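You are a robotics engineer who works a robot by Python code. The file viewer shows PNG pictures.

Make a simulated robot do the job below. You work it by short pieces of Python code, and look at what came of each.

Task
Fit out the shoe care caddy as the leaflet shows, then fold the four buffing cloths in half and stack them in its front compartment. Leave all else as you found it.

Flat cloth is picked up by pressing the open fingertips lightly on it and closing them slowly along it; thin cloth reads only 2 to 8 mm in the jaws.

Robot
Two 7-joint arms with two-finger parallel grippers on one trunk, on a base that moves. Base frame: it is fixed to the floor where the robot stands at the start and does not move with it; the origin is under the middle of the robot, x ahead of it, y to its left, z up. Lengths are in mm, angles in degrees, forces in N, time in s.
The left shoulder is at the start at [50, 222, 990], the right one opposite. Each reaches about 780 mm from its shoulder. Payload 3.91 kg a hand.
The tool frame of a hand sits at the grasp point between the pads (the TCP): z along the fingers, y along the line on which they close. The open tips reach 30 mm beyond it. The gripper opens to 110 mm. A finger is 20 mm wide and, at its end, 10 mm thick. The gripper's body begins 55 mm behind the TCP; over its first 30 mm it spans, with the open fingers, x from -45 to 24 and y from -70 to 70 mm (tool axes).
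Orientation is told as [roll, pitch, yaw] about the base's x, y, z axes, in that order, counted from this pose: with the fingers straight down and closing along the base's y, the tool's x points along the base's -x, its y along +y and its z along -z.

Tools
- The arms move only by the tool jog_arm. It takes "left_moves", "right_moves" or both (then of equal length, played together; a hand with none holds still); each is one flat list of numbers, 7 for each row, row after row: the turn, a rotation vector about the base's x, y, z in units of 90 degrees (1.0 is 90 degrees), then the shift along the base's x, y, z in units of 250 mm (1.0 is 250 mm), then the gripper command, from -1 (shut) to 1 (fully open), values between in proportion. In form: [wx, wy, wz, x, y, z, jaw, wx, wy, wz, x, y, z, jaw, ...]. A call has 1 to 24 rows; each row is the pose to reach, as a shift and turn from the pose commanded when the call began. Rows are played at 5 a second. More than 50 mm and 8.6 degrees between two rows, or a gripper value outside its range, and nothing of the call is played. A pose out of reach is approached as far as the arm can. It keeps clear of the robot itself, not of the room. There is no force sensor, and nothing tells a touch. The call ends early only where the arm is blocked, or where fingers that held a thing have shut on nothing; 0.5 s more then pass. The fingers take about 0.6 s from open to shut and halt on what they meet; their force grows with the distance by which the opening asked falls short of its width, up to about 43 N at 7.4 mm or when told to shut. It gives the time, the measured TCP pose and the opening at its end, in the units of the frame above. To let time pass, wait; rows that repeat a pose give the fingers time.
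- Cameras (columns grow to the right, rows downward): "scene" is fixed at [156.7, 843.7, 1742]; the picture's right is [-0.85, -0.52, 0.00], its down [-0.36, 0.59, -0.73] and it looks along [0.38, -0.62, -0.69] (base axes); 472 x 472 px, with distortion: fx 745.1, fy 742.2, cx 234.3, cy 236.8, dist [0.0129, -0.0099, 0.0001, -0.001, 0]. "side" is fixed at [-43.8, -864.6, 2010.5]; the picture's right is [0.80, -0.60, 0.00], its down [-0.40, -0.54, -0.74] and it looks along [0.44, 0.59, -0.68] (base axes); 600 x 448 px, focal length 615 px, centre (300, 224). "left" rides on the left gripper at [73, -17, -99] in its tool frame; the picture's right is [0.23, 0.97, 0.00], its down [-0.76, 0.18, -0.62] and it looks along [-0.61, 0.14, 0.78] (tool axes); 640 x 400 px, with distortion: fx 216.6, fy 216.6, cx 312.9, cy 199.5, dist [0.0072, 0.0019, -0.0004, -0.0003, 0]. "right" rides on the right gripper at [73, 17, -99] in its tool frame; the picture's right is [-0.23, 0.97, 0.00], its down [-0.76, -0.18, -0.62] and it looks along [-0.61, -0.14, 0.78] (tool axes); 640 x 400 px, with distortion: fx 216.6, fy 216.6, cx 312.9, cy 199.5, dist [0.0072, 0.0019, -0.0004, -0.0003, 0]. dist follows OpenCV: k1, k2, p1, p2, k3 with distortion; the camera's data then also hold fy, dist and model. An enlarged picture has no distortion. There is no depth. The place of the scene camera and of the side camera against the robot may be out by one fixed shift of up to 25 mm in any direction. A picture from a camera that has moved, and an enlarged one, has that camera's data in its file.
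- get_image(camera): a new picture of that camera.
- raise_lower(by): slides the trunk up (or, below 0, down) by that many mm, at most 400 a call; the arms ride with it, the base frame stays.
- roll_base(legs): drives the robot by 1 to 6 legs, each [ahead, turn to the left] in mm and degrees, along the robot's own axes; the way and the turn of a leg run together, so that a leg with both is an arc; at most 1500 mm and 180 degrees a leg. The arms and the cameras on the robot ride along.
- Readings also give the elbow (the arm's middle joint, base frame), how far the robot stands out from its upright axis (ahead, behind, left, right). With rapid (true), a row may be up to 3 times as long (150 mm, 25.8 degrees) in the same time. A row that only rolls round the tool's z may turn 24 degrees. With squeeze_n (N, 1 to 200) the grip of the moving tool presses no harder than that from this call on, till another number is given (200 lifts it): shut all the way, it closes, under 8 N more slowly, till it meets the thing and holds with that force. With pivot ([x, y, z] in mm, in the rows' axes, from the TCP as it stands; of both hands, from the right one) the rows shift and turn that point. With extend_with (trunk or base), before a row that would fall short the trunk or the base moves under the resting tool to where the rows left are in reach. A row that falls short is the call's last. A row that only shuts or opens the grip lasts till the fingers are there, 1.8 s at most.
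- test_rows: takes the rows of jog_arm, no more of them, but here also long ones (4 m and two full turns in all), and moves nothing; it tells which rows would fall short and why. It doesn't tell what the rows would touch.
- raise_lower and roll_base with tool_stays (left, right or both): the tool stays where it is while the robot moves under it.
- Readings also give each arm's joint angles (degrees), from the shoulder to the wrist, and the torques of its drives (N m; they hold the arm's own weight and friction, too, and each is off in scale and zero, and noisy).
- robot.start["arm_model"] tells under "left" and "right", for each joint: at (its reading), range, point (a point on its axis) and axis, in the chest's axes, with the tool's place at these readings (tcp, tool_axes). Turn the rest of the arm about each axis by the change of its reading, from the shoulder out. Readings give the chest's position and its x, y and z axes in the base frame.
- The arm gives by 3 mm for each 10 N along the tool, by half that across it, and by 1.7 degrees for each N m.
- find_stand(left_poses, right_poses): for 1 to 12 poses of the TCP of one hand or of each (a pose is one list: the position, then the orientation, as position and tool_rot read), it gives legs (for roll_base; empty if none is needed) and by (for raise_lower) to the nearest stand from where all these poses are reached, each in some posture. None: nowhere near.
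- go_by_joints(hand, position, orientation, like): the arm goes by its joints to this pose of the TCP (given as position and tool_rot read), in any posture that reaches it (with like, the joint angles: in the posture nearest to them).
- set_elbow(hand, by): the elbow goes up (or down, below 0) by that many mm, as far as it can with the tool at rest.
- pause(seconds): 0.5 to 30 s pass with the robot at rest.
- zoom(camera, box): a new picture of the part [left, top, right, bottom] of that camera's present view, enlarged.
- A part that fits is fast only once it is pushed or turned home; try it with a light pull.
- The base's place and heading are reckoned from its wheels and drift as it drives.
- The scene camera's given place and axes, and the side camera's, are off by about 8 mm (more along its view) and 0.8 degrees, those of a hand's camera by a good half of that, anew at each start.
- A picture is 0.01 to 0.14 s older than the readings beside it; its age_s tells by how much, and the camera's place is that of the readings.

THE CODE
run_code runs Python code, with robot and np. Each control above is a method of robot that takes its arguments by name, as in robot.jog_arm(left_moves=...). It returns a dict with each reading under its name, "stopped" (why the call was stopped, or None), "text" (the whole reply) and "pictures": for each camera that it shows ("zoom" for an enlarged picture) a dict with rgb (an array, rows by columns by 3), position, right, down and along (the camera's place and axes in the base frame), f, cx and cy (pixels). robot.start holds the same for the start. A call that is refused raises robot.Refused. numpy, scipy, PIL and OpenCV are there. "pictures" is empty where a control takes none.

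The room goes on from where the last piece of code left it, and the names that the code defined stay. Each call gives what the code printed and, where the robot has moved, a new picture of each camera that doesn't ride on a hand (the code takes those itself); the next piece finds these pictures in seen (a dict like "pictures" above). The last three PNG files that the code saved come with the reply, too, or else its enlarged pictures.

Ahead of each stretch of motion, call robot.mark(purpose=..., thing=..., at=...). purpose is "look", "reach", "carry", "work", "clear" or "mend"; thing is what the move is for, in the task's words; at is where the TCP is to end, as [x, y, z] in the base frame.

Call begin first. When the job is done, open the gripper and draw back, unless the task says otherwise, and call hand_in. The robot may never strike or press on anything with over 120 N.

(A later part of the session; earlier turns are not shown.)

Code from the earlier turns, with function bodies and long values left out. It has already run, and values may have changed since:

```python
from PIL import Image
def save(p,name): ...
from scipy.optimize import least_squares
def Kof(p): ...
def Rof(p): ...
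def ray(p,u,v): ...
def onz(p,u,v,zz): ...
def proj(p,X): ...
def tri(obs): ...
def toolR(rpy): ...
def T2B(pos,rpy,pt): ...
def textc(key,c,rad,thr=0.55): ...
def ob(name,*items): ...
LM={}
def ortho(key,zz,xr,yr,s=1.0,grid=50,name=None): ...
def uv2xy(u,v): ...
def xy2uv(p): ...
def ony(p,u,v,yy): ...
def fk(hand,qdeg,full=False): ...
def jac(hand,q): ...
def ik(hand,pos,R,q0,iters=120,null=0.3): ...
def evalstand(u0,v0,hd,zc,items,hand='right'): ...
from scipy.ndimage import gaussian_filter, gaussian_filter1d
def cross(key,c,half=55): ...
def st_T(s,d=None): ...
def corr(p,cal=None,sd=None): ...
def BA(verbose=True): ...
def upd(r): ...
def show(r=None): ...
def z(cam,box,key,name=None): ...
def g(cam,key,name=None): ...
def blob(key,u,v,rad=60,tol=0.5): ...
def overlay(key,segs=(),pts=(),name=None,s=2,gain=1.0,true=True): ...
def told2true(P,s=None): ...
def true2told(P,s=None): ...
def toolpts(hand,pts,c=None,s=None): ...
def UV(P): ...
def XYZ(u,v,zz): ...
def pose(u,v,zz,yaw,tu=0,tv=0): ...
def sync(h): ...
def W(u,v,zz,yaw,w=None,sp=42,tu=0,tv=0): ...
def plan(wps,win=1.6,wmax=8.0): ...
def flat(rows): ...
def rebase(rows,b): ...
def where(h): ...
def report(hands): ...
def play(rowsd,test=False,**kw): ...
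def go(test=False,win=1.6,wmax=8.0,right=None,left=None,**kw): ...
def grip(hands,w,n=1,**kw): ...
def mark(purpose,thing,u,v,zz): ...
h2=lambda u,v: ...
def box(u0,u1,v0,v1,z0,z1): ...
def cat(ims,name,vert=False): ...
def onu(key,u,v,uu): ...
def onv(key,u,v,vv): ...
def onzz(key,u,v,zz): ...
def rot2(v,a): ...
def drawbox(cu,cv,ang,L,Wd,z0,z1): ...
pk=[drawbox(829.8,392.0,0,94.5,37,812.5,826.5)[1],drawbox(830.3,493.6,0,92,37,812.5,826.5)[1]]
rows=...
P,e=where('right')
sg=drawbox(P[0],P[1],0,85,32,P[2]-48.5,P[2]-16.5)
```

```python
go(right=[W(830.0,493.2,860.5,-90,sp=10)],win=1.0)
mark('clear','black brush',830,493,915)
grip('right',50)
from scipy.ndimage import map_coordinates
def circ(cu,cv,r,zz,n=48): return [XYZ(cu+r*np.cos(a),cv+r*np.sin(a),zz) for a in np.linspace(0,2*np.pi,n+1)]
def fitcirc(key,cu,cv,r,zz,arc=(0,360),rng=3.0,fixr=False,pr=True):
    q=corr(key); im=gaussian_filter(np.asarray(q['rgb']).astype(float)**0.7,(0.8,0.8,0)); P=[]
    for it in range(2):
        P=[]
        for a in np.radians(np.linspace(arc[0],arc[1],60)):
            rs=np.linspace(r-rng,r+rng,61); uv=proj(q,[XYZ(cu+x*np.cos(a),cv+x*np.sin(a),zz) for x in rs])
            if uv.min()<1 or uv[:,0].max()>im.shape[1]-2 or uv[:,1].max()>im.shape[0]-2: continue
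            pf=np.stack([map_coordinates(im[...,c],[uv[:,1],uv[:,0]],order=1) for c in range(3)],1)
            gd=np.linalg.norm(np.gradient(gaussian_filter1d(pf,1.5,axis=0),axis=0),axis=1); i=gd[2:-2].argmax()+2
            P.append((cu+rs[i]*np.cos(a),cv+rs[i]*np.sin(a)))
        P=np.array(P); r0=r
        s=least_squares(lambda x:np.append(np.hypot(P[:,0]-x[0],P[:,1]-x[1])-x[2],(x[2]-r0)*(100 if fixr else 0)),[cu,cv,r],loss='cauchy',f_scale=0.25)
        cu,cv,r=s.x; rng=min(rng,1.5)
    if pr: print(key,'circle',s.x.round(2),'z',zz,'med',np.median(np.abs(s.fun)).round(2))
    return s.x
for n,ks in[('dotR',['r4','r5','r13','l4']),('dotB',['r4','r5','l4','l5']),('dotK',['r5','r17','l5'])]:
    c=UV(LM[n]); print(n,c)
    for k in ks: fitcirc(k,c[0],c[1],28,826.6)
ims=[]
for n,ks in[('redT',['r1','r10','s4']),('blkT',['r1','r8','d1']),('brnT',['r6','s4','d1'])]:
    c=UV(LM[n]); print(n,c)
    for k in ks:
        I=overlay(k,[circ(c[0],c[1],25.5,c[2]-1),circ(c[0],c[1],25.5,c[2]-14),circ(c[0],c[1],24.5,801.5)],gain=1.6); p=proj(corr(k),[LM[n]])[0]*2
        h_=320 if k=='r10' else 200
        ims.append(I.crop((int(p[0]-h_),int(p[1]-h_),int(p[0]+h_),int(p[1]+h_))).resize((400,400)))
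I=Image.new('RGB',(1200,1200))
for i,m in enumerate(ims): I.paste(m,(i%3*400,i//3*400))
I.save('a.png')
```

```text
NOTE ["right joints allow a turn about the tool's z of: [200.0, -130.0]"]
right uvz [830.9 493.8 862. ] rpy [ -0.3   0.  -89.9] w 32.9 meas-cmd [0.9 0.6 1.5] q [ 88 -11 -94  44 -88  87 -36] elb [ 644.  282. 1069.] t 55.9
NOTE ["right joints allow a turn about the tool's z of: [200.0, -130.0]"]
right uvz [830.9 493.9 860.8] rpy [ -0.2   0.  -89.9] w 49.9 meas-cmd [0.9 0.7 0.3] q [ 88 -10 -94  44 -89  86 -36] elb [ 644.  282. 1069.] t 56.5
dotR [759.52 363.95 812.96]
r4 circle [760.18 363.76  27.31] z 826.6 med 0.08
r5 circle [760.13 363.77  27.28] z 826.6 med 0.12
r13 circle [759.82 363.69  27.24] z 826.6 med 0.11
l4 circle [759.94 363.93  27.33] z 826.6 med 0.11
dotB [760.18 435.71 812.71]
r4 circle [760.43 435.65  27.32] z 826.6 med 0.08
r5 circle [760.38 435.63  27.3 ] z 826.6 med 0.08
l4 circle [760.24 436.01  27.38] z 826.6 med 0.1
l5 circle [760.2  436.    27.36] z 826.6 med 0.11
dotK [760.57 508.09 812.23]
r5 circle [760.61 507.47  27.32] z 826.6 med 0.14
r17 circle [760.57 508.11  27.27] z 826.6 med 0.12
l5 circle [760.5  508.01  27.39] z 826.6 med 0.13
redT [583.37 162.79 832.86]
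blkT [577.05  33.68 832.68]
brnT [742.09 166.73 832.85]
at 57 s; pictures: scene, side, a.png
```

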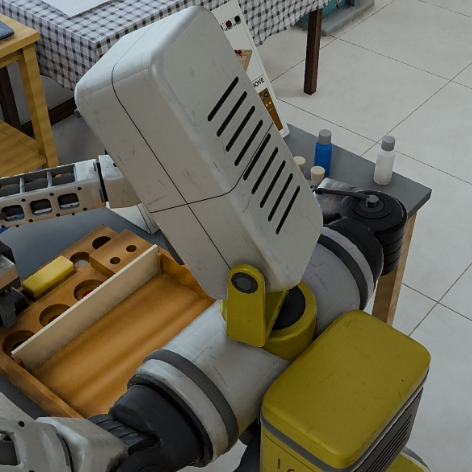

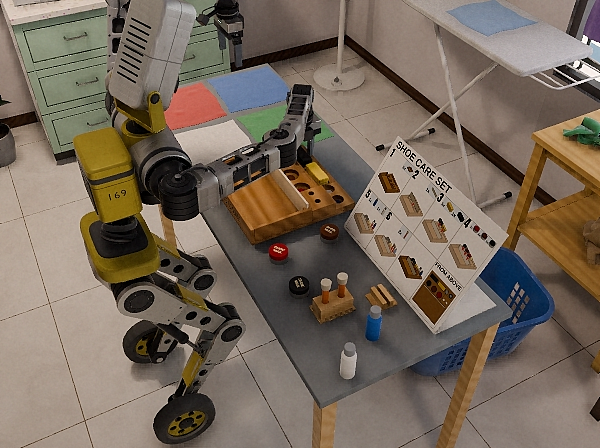

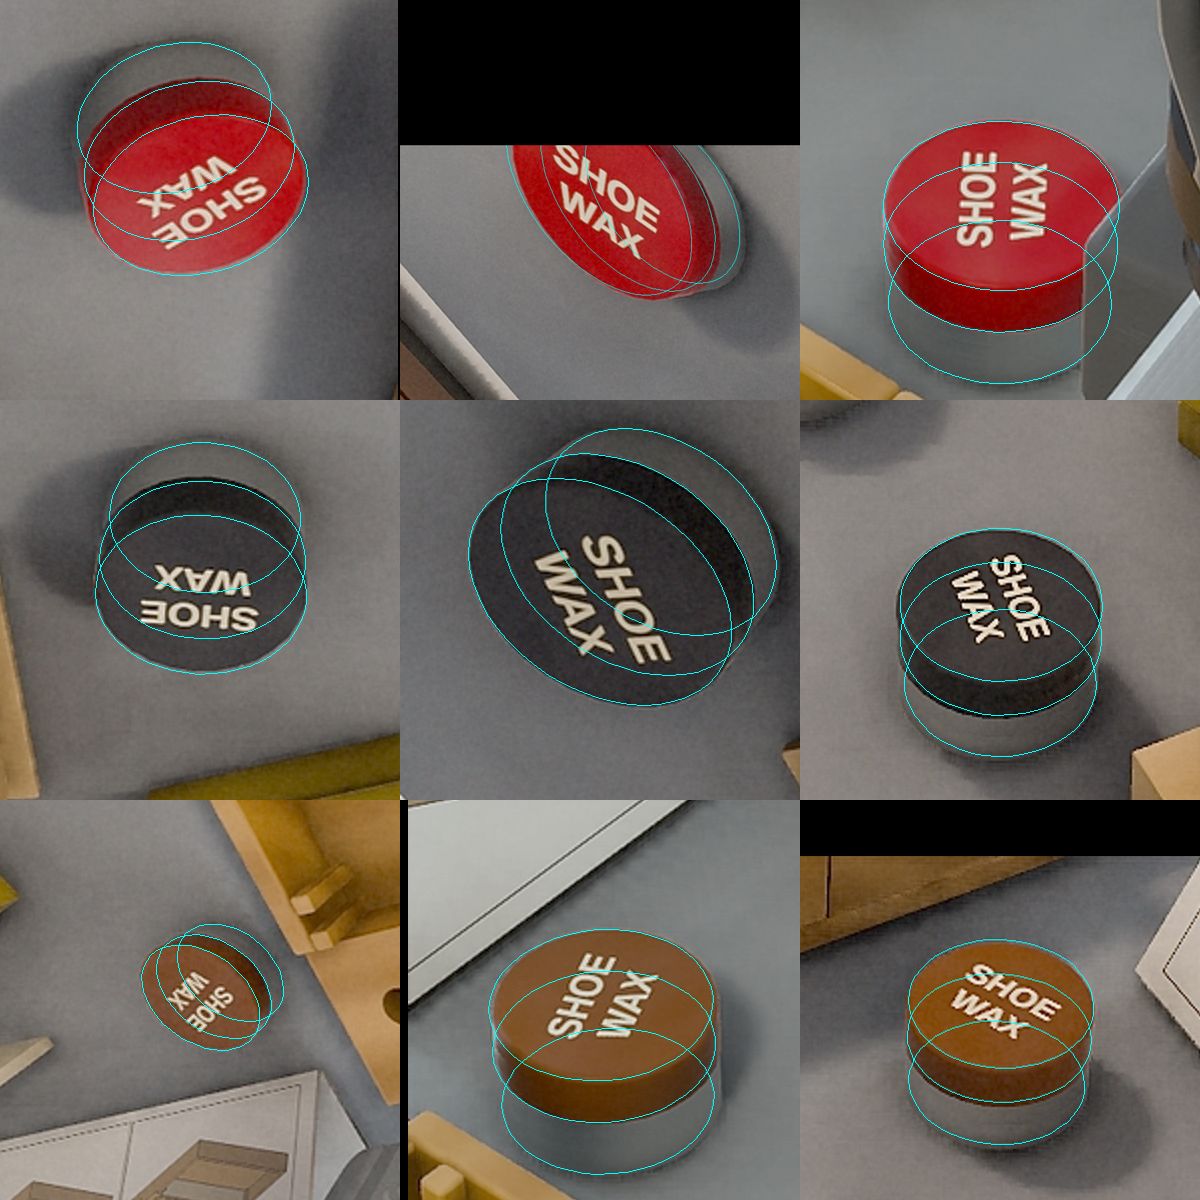

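```python
mark('reach','red tin',583.4,162.8,849)
rows=plan({'right':[W(828,490,915,-90,sp=35),W(780,420,940,-72,70),W(600,185,925,-8),W(583.2,162.8,890,0),W(583.2,162.8,849,0,sp=20)]})
play(rows,test=True); play(rows)
z('right',[200,60,440,240],'r18')
c=UV(LM['redT']); overlay('r18',[circ(c[0],c[1],25.7,c[2]-1),circ(c[0],c[1],25.7,c[2]-14.3),circ(c[0],c[1],24.6,801.5)],gain=1.5,name='a.png')
fitcirc('r18',c[0],c[1],25.7,818.5,(130,230),fixr=True)
```

```text
17 rows; every row is in reach
NOTE ["right joints allow a turn about the tool's z of: [280.0, -50.0]"]
right uvz [583.3 163.6 849. ] rpy [-0.1 -0.1  0.1] w 69.0 meas-cmd [0.1 0.8 0. ] q [  82   77  -92  142  -99   85 -116] elb [ 435.  -75. 1067.] t 60.2
r18 circle [583.19 161.55  25.7 ] z 818.5 med 0.05
at 60 s; pictures: scene, side, r18.png, a.png
```

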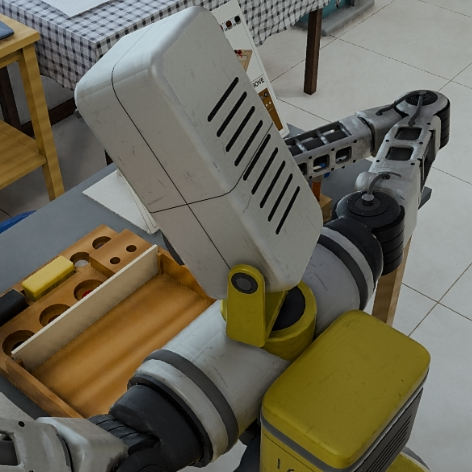

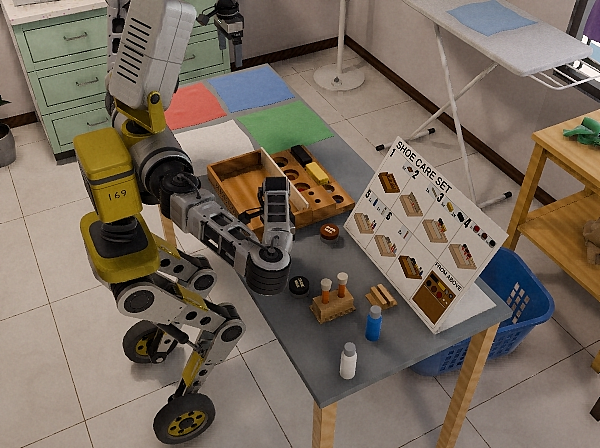

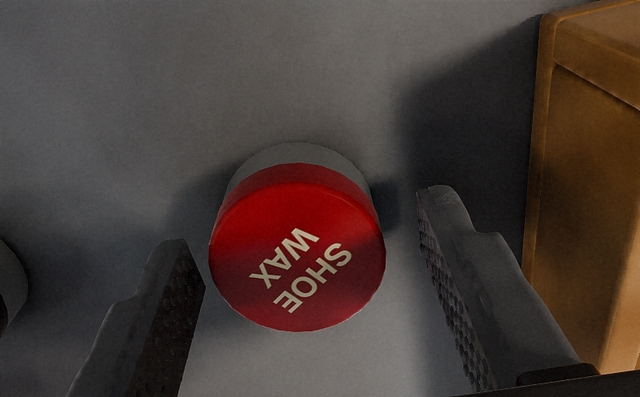

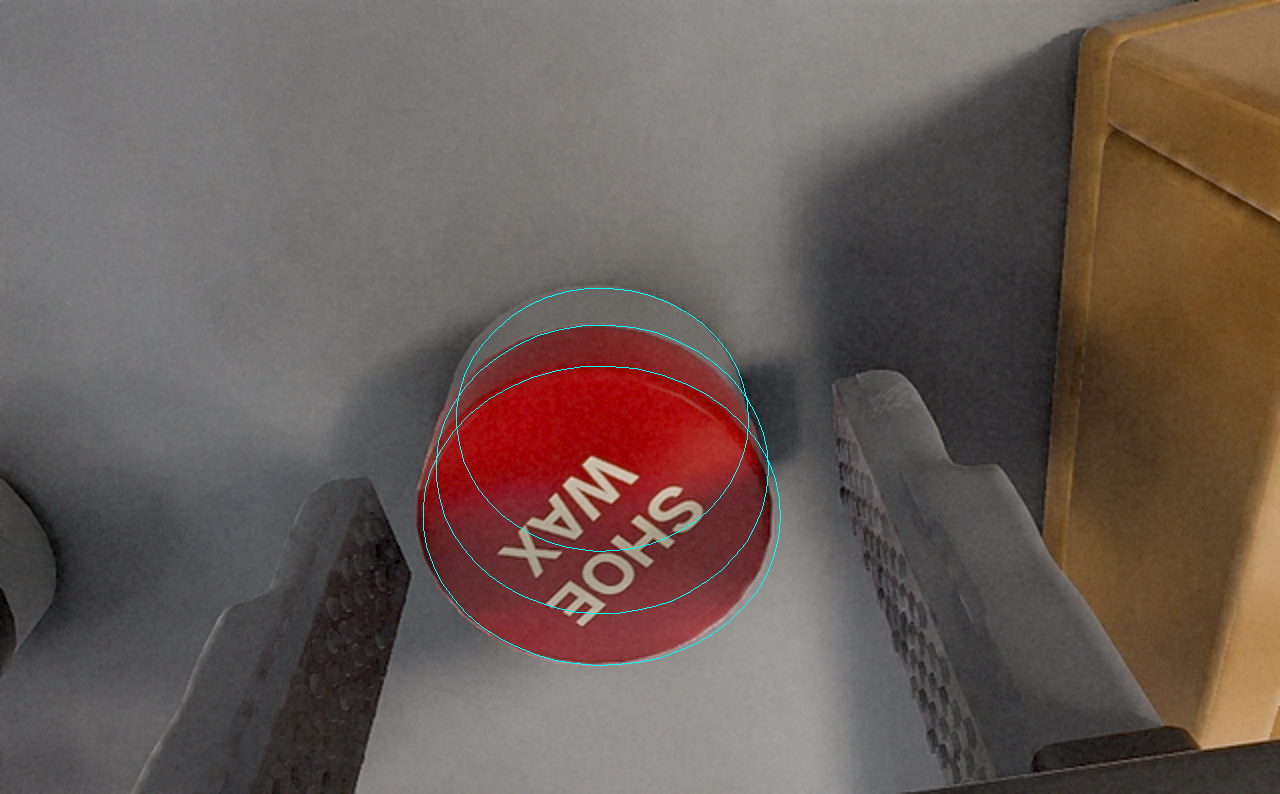

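```python
grip('right',0)
mark('carry','red tin',760,363.8,861)
go(right=[W(585,166,920,0,sp=35),W(650,240,940,0),W(759.6,362.5,938,0),W(759.7,363.3,879,0,sp=22)])
z('right',[150,40,490,270],'r19'); z('scene',[55,250,135,330],'sa'); z('side',[275,165,335,210],'da')
wells={'red':(760.0,363.8),'brown':(760.3,435.8),'black':(760.55,508.0)}
def tinsegs():
    P,e=where('right'); return [circ(P[0],P[1],25.7,P[2]-17),circ(P[0],P[1],24.7,P[2]-47.5)]+[circ(*w,27.3,826.6) for w in wells.values()]
overlay('r19',tinsegs()+box(713.1,719.1,247.2,545.2,813,875)[1:2]+pk,gain=1.5,name='a.png'); cat([overlay('sa',tinsegs(),gain=1.5,s=1),overlay('da',tinsegs(),gain=1.5,s=1)],'b.png')
```

```text
NOTE ["right joints allow a turn about the tool's z of: [280.0, -50.0]"]
right uvz [583.3 163.3 849. ] rpy [-0.1 -0.1  0.1] w 50.6 meas-cmd [0.1 0.5 0. ] q [  82   77  -92  142  -99   85 -116] elb [ 435.  -75. 1067.] t 61.2
NOTE ["right joints allow a turn about the tool's z of: [280.0, -60.0]"]
right uvz [759.5 363.7 878.8] rpy [-0.1 -0.1  0.1] w 50.6 meas-cmd [-0.2  0.4 -0.2] q [  89   23  -91   93  -91   89 -110] elb [ 635.  111. 1076.] t 64.2
at 64 s; pictures: scene, side, da.png, a.png, b.png
```

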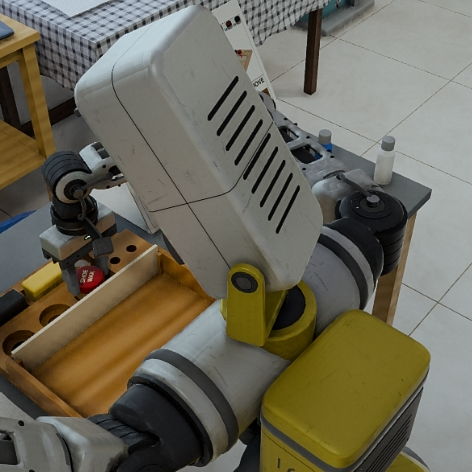

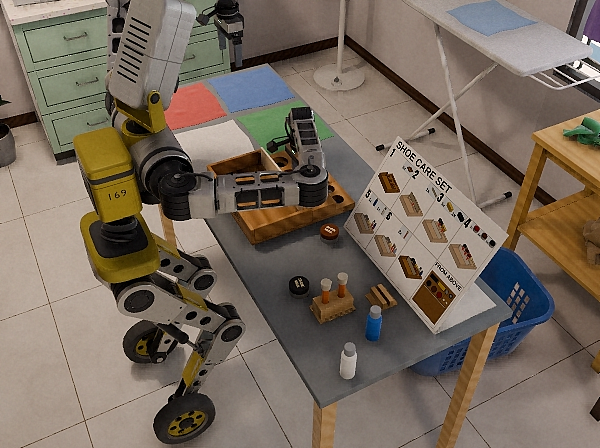

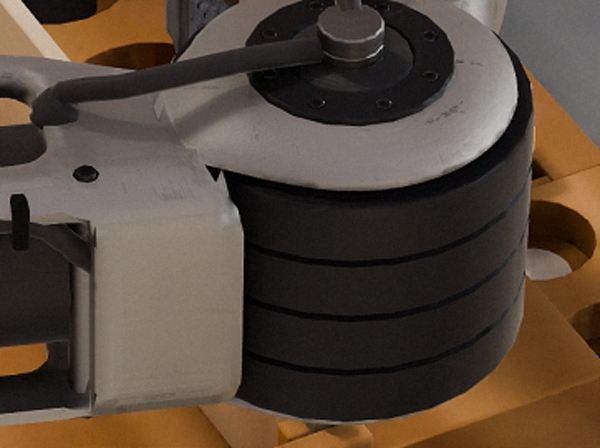

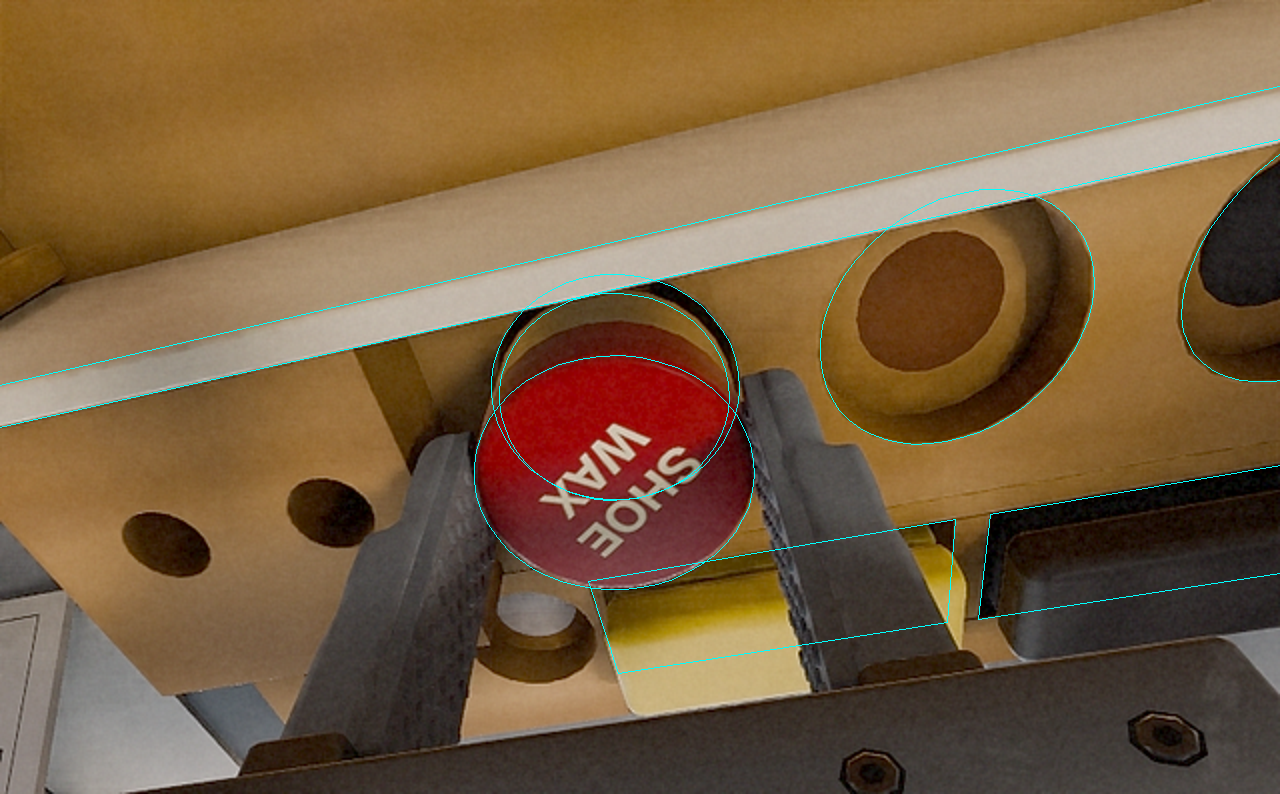

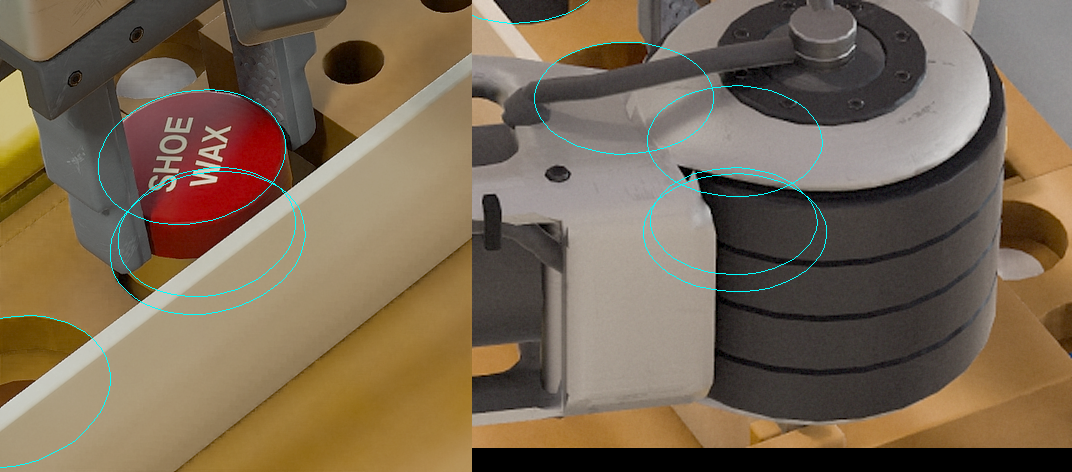

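```python
r=go(right=[W(760.3,363.4,859.5,0,sp=9)],win=1.0)
assert where('right')[0][2]<863
mark('clear','red tin',760,363.8,900)
grip('right',57)
mark('reach','brown tin',742.1,166.7,849)
go(right=[W(760.3,363.4,895,0,sp=28),W(756,330,915,0,64),W(743,175,912,0,70),W(742.1,165.8,885,0,sp=30),W(742.1,165.8,849,0,sp=20)])
z('right',[200,60,440,240],'r20'); z('scene',[0,250,130,380],'sa')
c=UV(LM['brnT']); overlay('r20',[circ(c[0],c[1],25.7,c[2]-1),circ(c[0],c[1],25.7,c[2]-14.3),circ(c[0],c[1],24.6,801.5)],gain=1.5,name='a.png',s=1)
fitcirc('r20',c[0],c[1],25.7,818.5,(130,230),fixr=True); fitcirc('r20',c[0],c[1],25.7,831.8,(-70,70),fixr=True)
```

```text
NOTE ["right joints allow a turn about the tool's z of: [280.0, -60.0]"]
right uvz [760.5 364.3 860.9] rpy [-0.1 -0.1 -0. ] w 50.6 meas-cmd [0.2 0.9 1.4] q [  88   22  -92   92  -93   87 -111] elb [ 634.  113. 1067.] t 65.2
NOTE ["right joints allow a turn about the tool's z of: [280.0, -60.0]"]
right uvz [760.4 364.3 859.6] rpy [ 0.  -0.1 -0. ] w 57.5 meas-cmd [0.1 0.9 0.1] q [  87   23  -92   92  -93   87 -111] elb [ 634.  112. 1066.] t 65.8
NOTE ["right joints allow a turn about the tool's z of: [300.0, -40.0]"]
right uvz [742.2 166.3 848.6] rpy [-0.2 -0.1 -0. ] w 68.1 meas-cmd [ 0.1  0.5 -0.4] q [  86   56  -92  105  -94   85 -131] elb [ 533.  -26. 1066.] t 68.5
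r20 circle [741.34 165.39  25.7 ] z 818.5 med 0.06
r20 circle [740.48 165.5   25.7 ] z 831.8 med 0.15
at 68 s; pictures: scene, side, r20.png, sa.png, a.png
```

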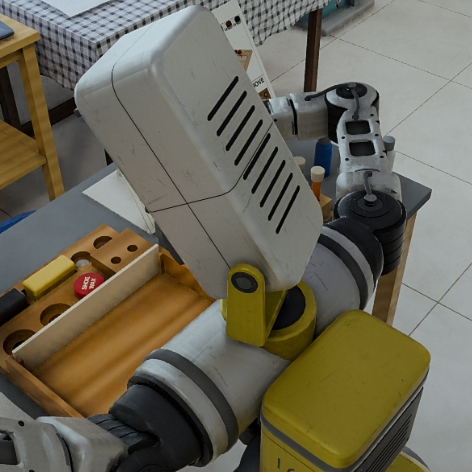

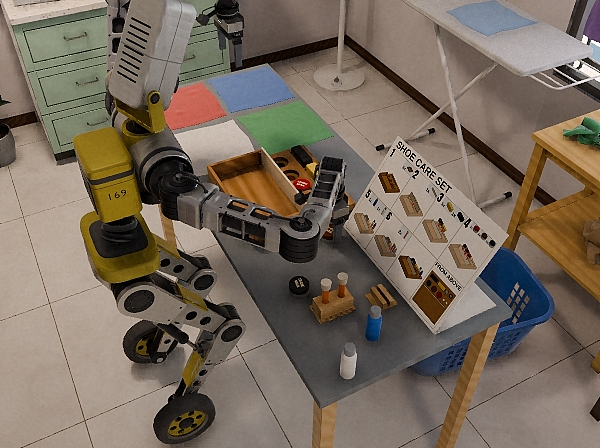

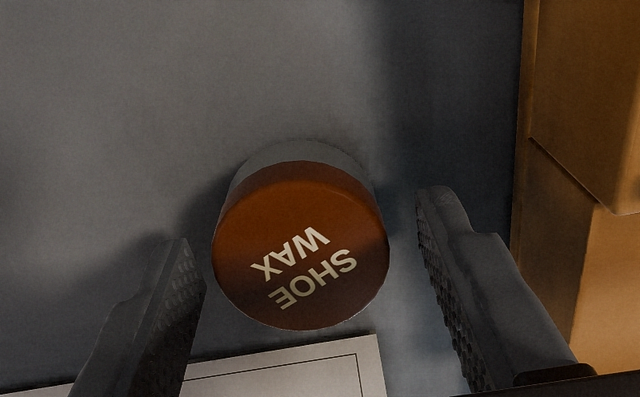

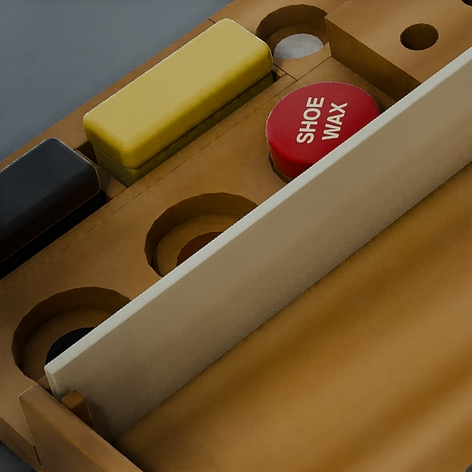

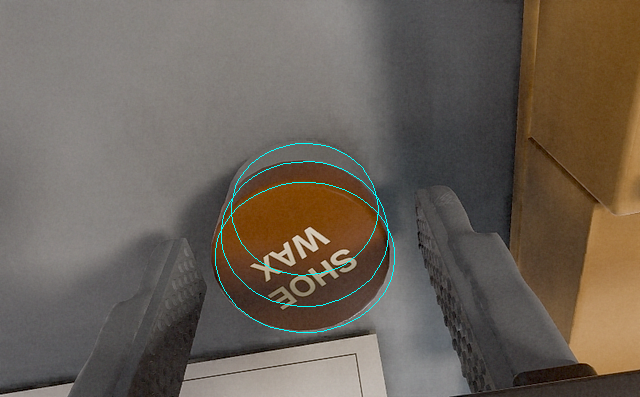

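```python
grip('right',0)
mark('carry','brown tin',761,435.8,861)
go(right=[W(744,168,918,0,sp=35),W(761,230,928,0),W(761.2,430,915,0),W(761.2,435.2,879,0,sp=22)])
z('right',[150,40,490,270],'r21'); z('scene',[20,265,100,345],'sa')
def tinsegs(du=0):
    P,e=where('right'); return [circ(P[0]+du,P[1],25.7,P[2]-17),circ(P[0]+du,P[1],24.7,P[2]-47.5)]+[circ(*w,27.3,826.6) for w in wells.values()]
overlay('r21',tinsegs(-1)+pk,gain=1.5,name='a.png')
fitcirc('r21',*wells['black'],27.3,826.6,(-100,100),fixr=True)
```

```text
NOTE ["right joints allow a turn about the tool's z of: [300.0, -40.0]"]
right uvz [742.2 166.1 849.4] rpy [-0.2 -0.1 -0. ] w 50.1 meas-cmd [0.1 0.3 0.4] q [  86   56  -92  105  -94   85 -131] elb [ 533.  -26. 1066.] t 69.4
NOTE ["right joints allow a turn about the tool's z of: [280.0, -60.0]"]
right uvz [760.9 435.7 879. ] rpy [-0.2 -0.1 -0. ] w 50.1 meas-cmd [-0.3  0.5  0. ] q [  89   10  -91   83  -91   89 -108] elb [ 650.  178. 1075.] t 72.3
r21 circle [760.63 505.86  27.3 ] z 826.6 med 0.1
at 72 s; pictures: scene, side, r21.png, sa.png, a.png
```

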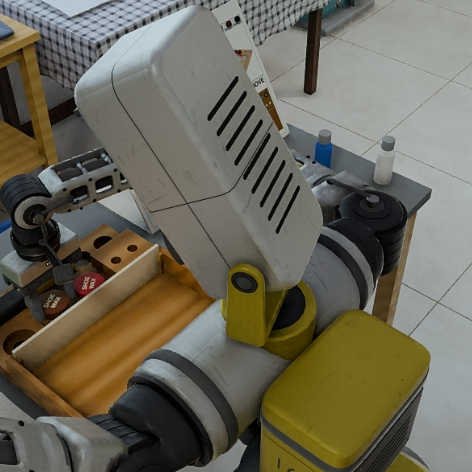

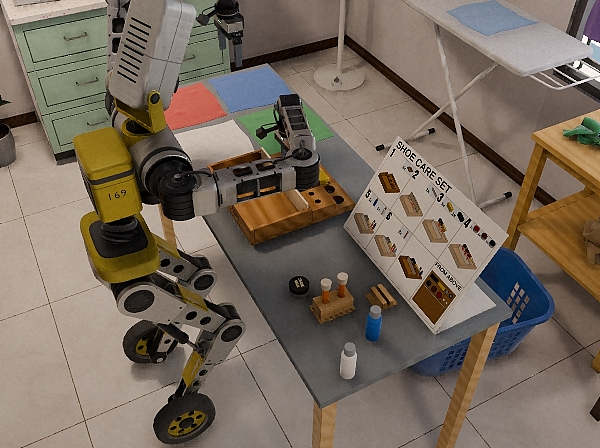

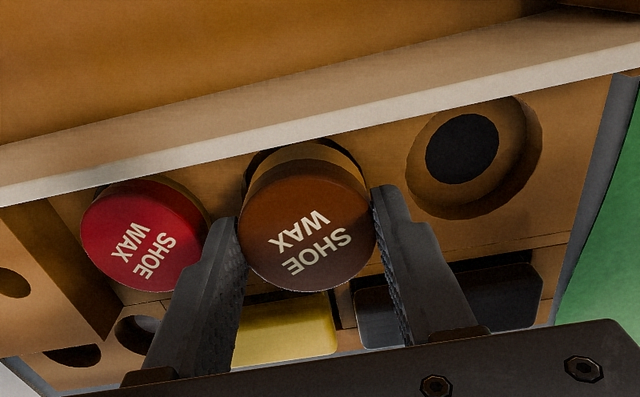

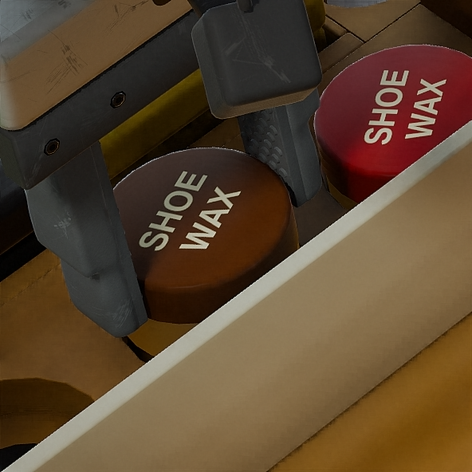

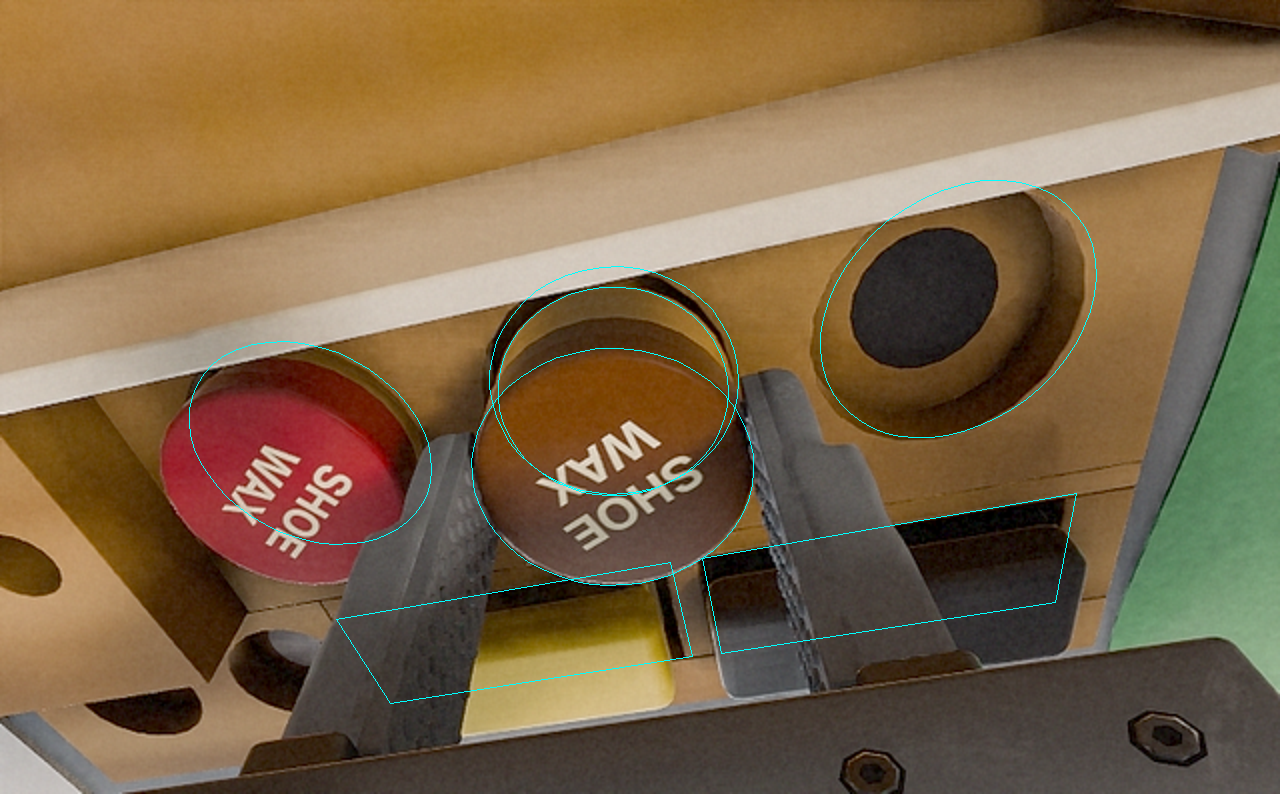

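```python
r=go(right=[W(761.4,434.1,859.8,0,sp=9)],win=1.0)
assert where('right')[0][2]<863.5
mark('clear','brown tin',761,435,915)
grip('right',58)
mark('reach','black tin',577,33.7,849)
rows=plan({'right':[W(761.4,434.1,905,0,sp=30),W(745,390,935,-8,64),W(600,70,925,-55,70),W(576.6,32.8,890,-60),W(576.6,32.8,849,-60,sp=20)]})
play(rows)
z('right',[200,60,440,240],'r22'); z('scene',[0,250,130,380],'sa')
c=UV(LM['blkT']); overlay('r22',[circ(c[0],c[1],25.7,c[2]-1),circ(c[0],c[1],25.7,c[2]-14.3),circ(c[0],c[1],24.6,801.5)],gain=2,name='a.png',s=1)
fitcirc('r22',c[0],c[1],25.7,818.5,(70,170),fixr=True); fitcirc('r22',c[0],c[1],25.7,831.8,(-130,10),fixr=True)
```

```text
NOTE ["right joints allow a turn about the tool's z of: [280.0, -60.0]"]
right uvz [761.9 435.  861.4] rpy [-0.2 -0.1 -0. ] w 50.1 meas-cmd [0.5 0.9 1.6] q [  87   10  -92   82  -92   87 -108] elb [ 650.  178. 1066.] t 73.1
NOTE ["right joints allow a turn about the tool's z of: [280.0, -60.0]"]
right uvz [761.7 435.1 859.2] rpy [-0.2 -0.1 -0. ] w 58.2 meas-cmd [ 0.3  1.  -0.6] q [  87   10  -92   82  -92   87 -108] elb [ 650.  178. 1065.] t 73.7
NOTE ["right joints allow a turn about the tool's z of: [260.0, -80.0]"]
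right uvz [576.6  33.1 849.2] rpy [  0.    0.1 -59.9] w 69.7 meas-cmd [0.  0.3 0.2] q [ 86 100 -96 131 -96  82 -89] elb [ 316.  -84. 1080.] t 77.6
r22 circle [576.47  33.54  25.7 ] z 818.5 med 0.04
r22 circle [575.99  34.06  25.7 ] z 831.8 med 0.17
at 78 s; pictures: scene, side, r22.png, sa.png, a.png
```

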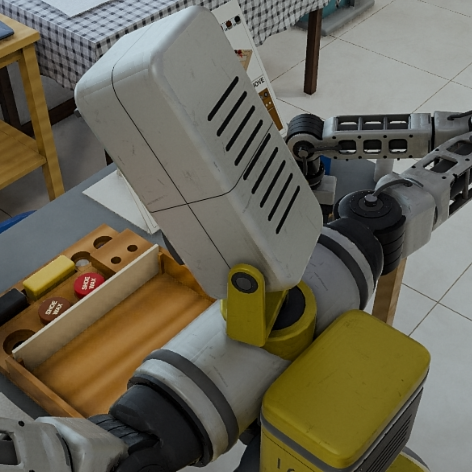

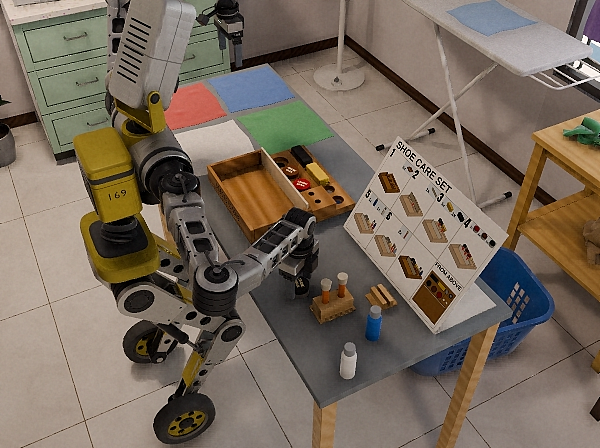

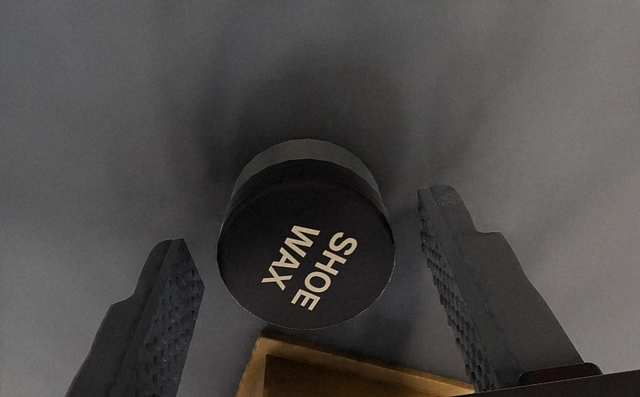

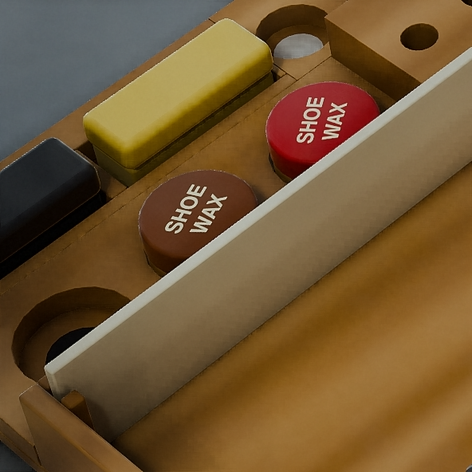

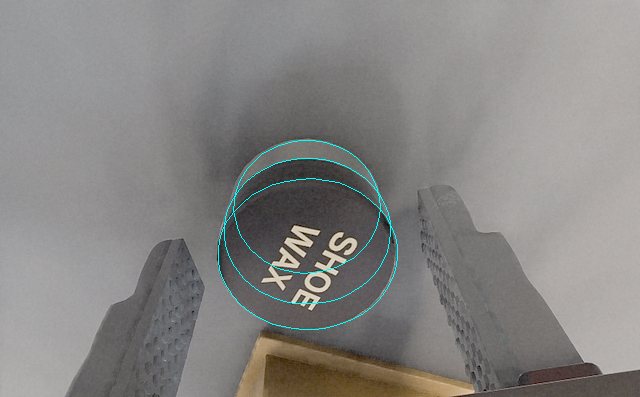

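```python
grip('right',0)
mark('carry','black tin',761,507,861)
go(right=[W(580,42,920,-58,sp=35),W(640,180,940,-40),W(756,470,938,-2),W(761,506.3,918,0,sp=35),W(761,506.3,879,0,sp=22)])
z('right',[150,40,490,270],'r23'); z('scene',[0,290,80,370],'sa')
overlay('r23',tinsegs(-0.7)+pk,gain=1.8,name='a.png'); overlay('sa',tinsegs(-0.7),gain=1.8,name='b.png',s=1)
```

```text
NOTE ["right joints allow a turn about the tool's z of: [260.0, -80.0]"]
right uvz [576.8  33.2 849.3] rpy [  0.    0.  -59.9] w 50.6 meas-cmd [0.2 0.4 0.3] q [ 86 100 -96 131 -96  82 -89] elb [ 316.  -84. 1080.] t 78.6
NOTE ["right joints allow a turn about the tool's z of: [280.0, -60.0]"]
right uvz [761.6 507.2 879. ] rpy [-0.3  0.  -0.3] w 50.6 meas-cmd [0.6 0.9 0. ] q [  90   -4  -92   68  -90   89 -108] elb [ 649.  251. 1077.] t 82.6
at 83 s; pictures: scene, side, sa.png, a.png, b.png
```

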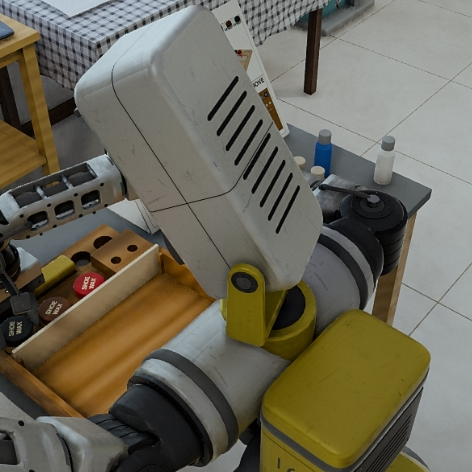

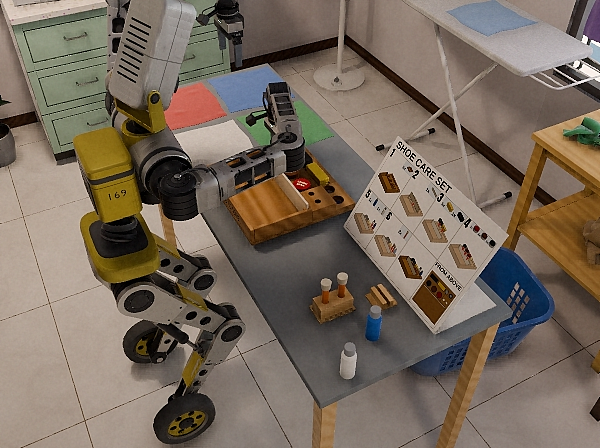

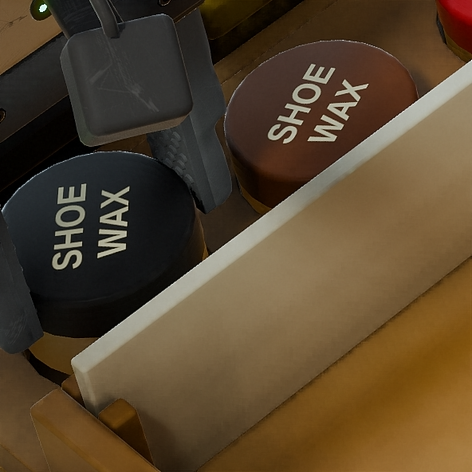

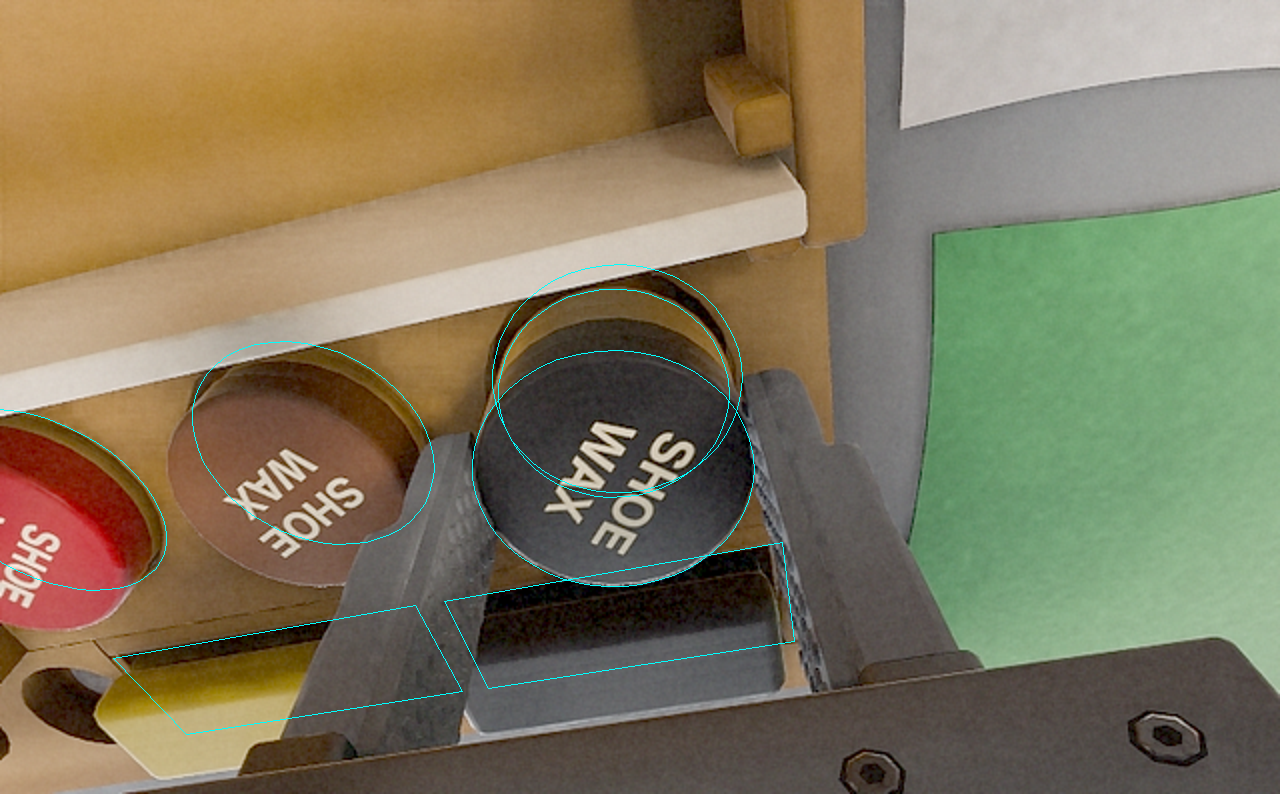

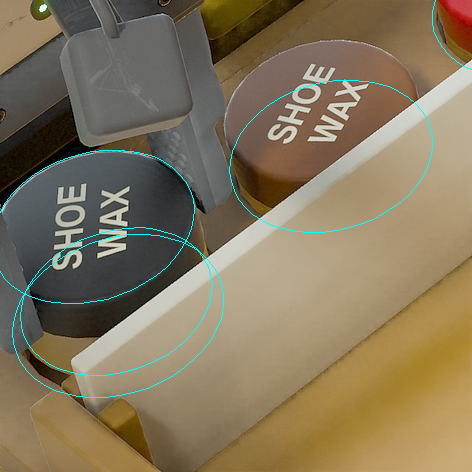

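```python
r=go(right=[W(760.8,505.8,860,0,sp=9)],win=1.0)
assert where('right')[0][2]<863.5
mark('clear','black tin',761,507,915)
grip('right',58)
print('white well',onzz('r13',*h2(848,396),826.6),'blue well',onzz('r13',*h2(826,573),826.6))
for k,arcs in[('r13',[(0,360),(-100,100)]),('r4',[(-130,130),(-120,120)]),('l4',[(0,360),(-120,120)])]:
    fitcirc(k,830,316.5,19,826.6,arcs[0]); fitcirc(k,830,266,19,826.6,arcs[1])
for k in('r13','r4','r19','s1'):
    fitcirc(k,759.8,304,9.5,852.5); fitcirc(k,759.8,266,9.5,852.5)
def botsegs(cu,cv,z0=801.5,rb=17,rc=12.5): return [circ(cu,cv,rb,z0+1),circ(cu,cv,rb,z0+70),circ(cu,cv,rc,z0+80),circ(cu,cv,rc,z0+97)]
b=UV(LM['bcap']); w_=UV(LM['wcap']); print(b,w_,UV(LM['dau1']),UV(LM['dau2']))
ims=[]
for c,ks in[(b,['s3','d5','r9']),(w_,['d3','r3','r16'])]:
    for k in ks:
        I=overlay(k,botsegs(c[0],c[1]),gain=1.4); p=proj(corr(k),[XYZ(c[0],c[1],850)])[0]*2
        ims.append(I.crop((int(p[0]-200),int(p[1]-220),int(p[0]+200),int(p[1]+220))))
I=Image.new('RGB',(1200,880))
for i,m in enumerate(ims): I.paste(m,(i%3*400,i//3*440))
I.save('a.png')
```

```text
NOTE ["right joints allow a turn about the tool's z of: [280.0, -60.0]"]
right uvz [761.3 506.3 861.3] rpy [-0.3  0.  -0.3] w 50.6 meas-cmd [0.5 0.5 1.3] q [  88   -4  -93   68  -91   87 -108] elb [ 650.  250. 1068.] t 83.3
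NOTE ["right joints allow a turn about the tool's z of: [280.0, -60.0]"]
right uvz [761.1 506.3 859.5] rpy [-0.2  0.  -0. ] w 57.5 meas-cmd [ 0.3  0.5 -0.5] q [  88   -4  -93   68  -91   87 -108] elb [ 650.  250. 1067.] t 83.9
white well [829.87 324.3  826.6 ] blue well [830.43 272.3  826.6 ]
r13 circle [827.54 317.21  19.27] z 826.6 med 0.86
r13 circle [827.09 270.74  20.51] z 826.6 med 0.35
r4 circle [828.77 317.78  19.68] z 826.6 med 0.61
r4 circle [827.15 267.65  20.64] z 826.6 med 0.81
l4 circle [829.05 315.71  17.65] z 826.6 med 0.72
l4 circle [827.64 267.73  20.97] z 826.6 med 0.53
r13 circle [759.64 303.6    8.75] z 852.5 med 0.08
r13 circle [759.57 265.59   8.8 ] z 852.5 med 0.07
r4 circle [760.   303.85   8.71] z 852.5 med 0.05
r4 circle [759.93 265.96   8.75] z 852.5 med 0.05
r19 circle [759.43 304.11   8.73] z 852.5 med 0.07
r19 circle [759.39 266.48   8.76] z 852.5 med 0.07
s1 circle [759.93 303.98   8.78] z 852.5 med 0.05
s1 circle [759.89 266.05   8.81] z 852.5 med 0.05
[ 665.05 -168.2   898.6 ] [ 560.43 -226.81  899.  ] [601.57 -52.24 910.81] [645.98 -53.52 910.77]
at 84 s; pictures: scene, side, a.png
```

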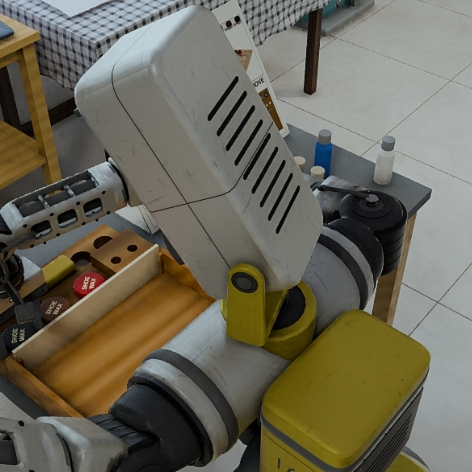

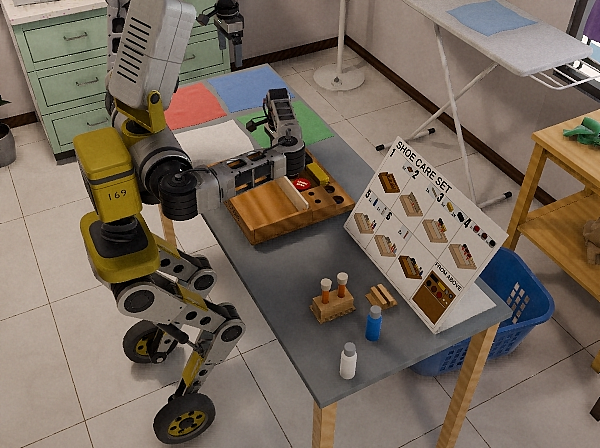

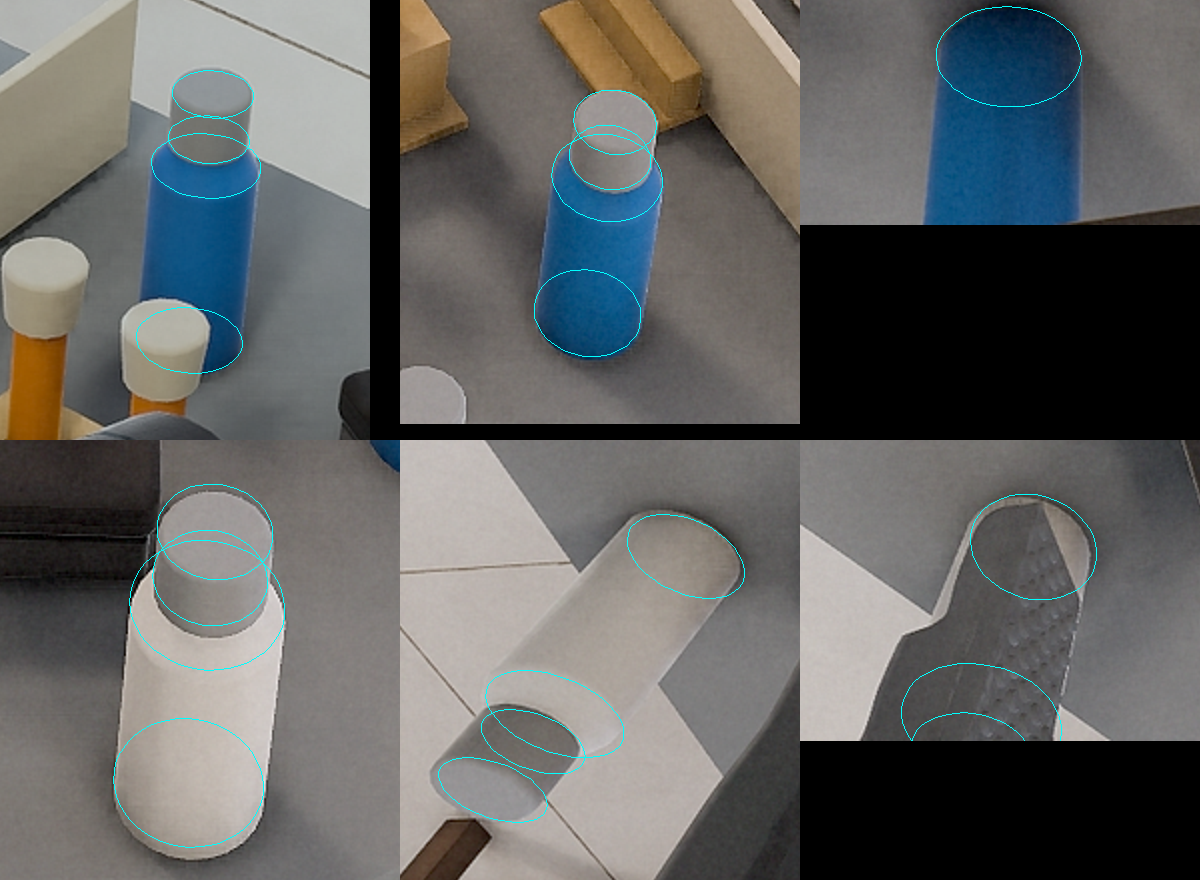

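```python
for k,arcs in[('r13',[(0,360),(-100,100)]),('r4',[(-130,130),(-110,110)]),('l4',[(0,360),(-120,120)]),('d2',[(-60,130),(-60,130)]),('s1',[(-90,20),(-100,100)])]:
    fitcirc(k,829.9,324,18.8,826.6,arcs[0],rng=2); fitcirc(k,830,272,18.8,826.6,arcs[1],rng=2)
overlay('r13',[circ(829.7,324,18.8,826.6),circ(829.7,272,18.8,826.6)],gain=1.4,name='a.png')
```

```text
r13 circle [829.46 323.5   18.41] z 826.6 med 0.08
r13 circle [829.36 271.45  18.45] z 826.6 med 0.08
r4 circle [829.96 323.6   18.4 ] z 826.6 med 0.07
r4 circle [829.73 271.71  18.44] z 826.6 med 0.08
l4 circle [829.85 323.6   18.46] z 826.6 med 0.09
l4 circle [829.76 271.43  18.41] z 826.6 med 0.09
d2 circle [829.73 323.92  18.48] z 826.6 med 0.08
d2 circle [829.81 271.88  18.37] z 826.6 med 0.09
s1 circle [829.6  324.52  19.17] z 826.6 med 0.08
s1 circle [829.74 271.91  18.46] z 826.6 med 0.07
at 84 s; pictures: a.png
```

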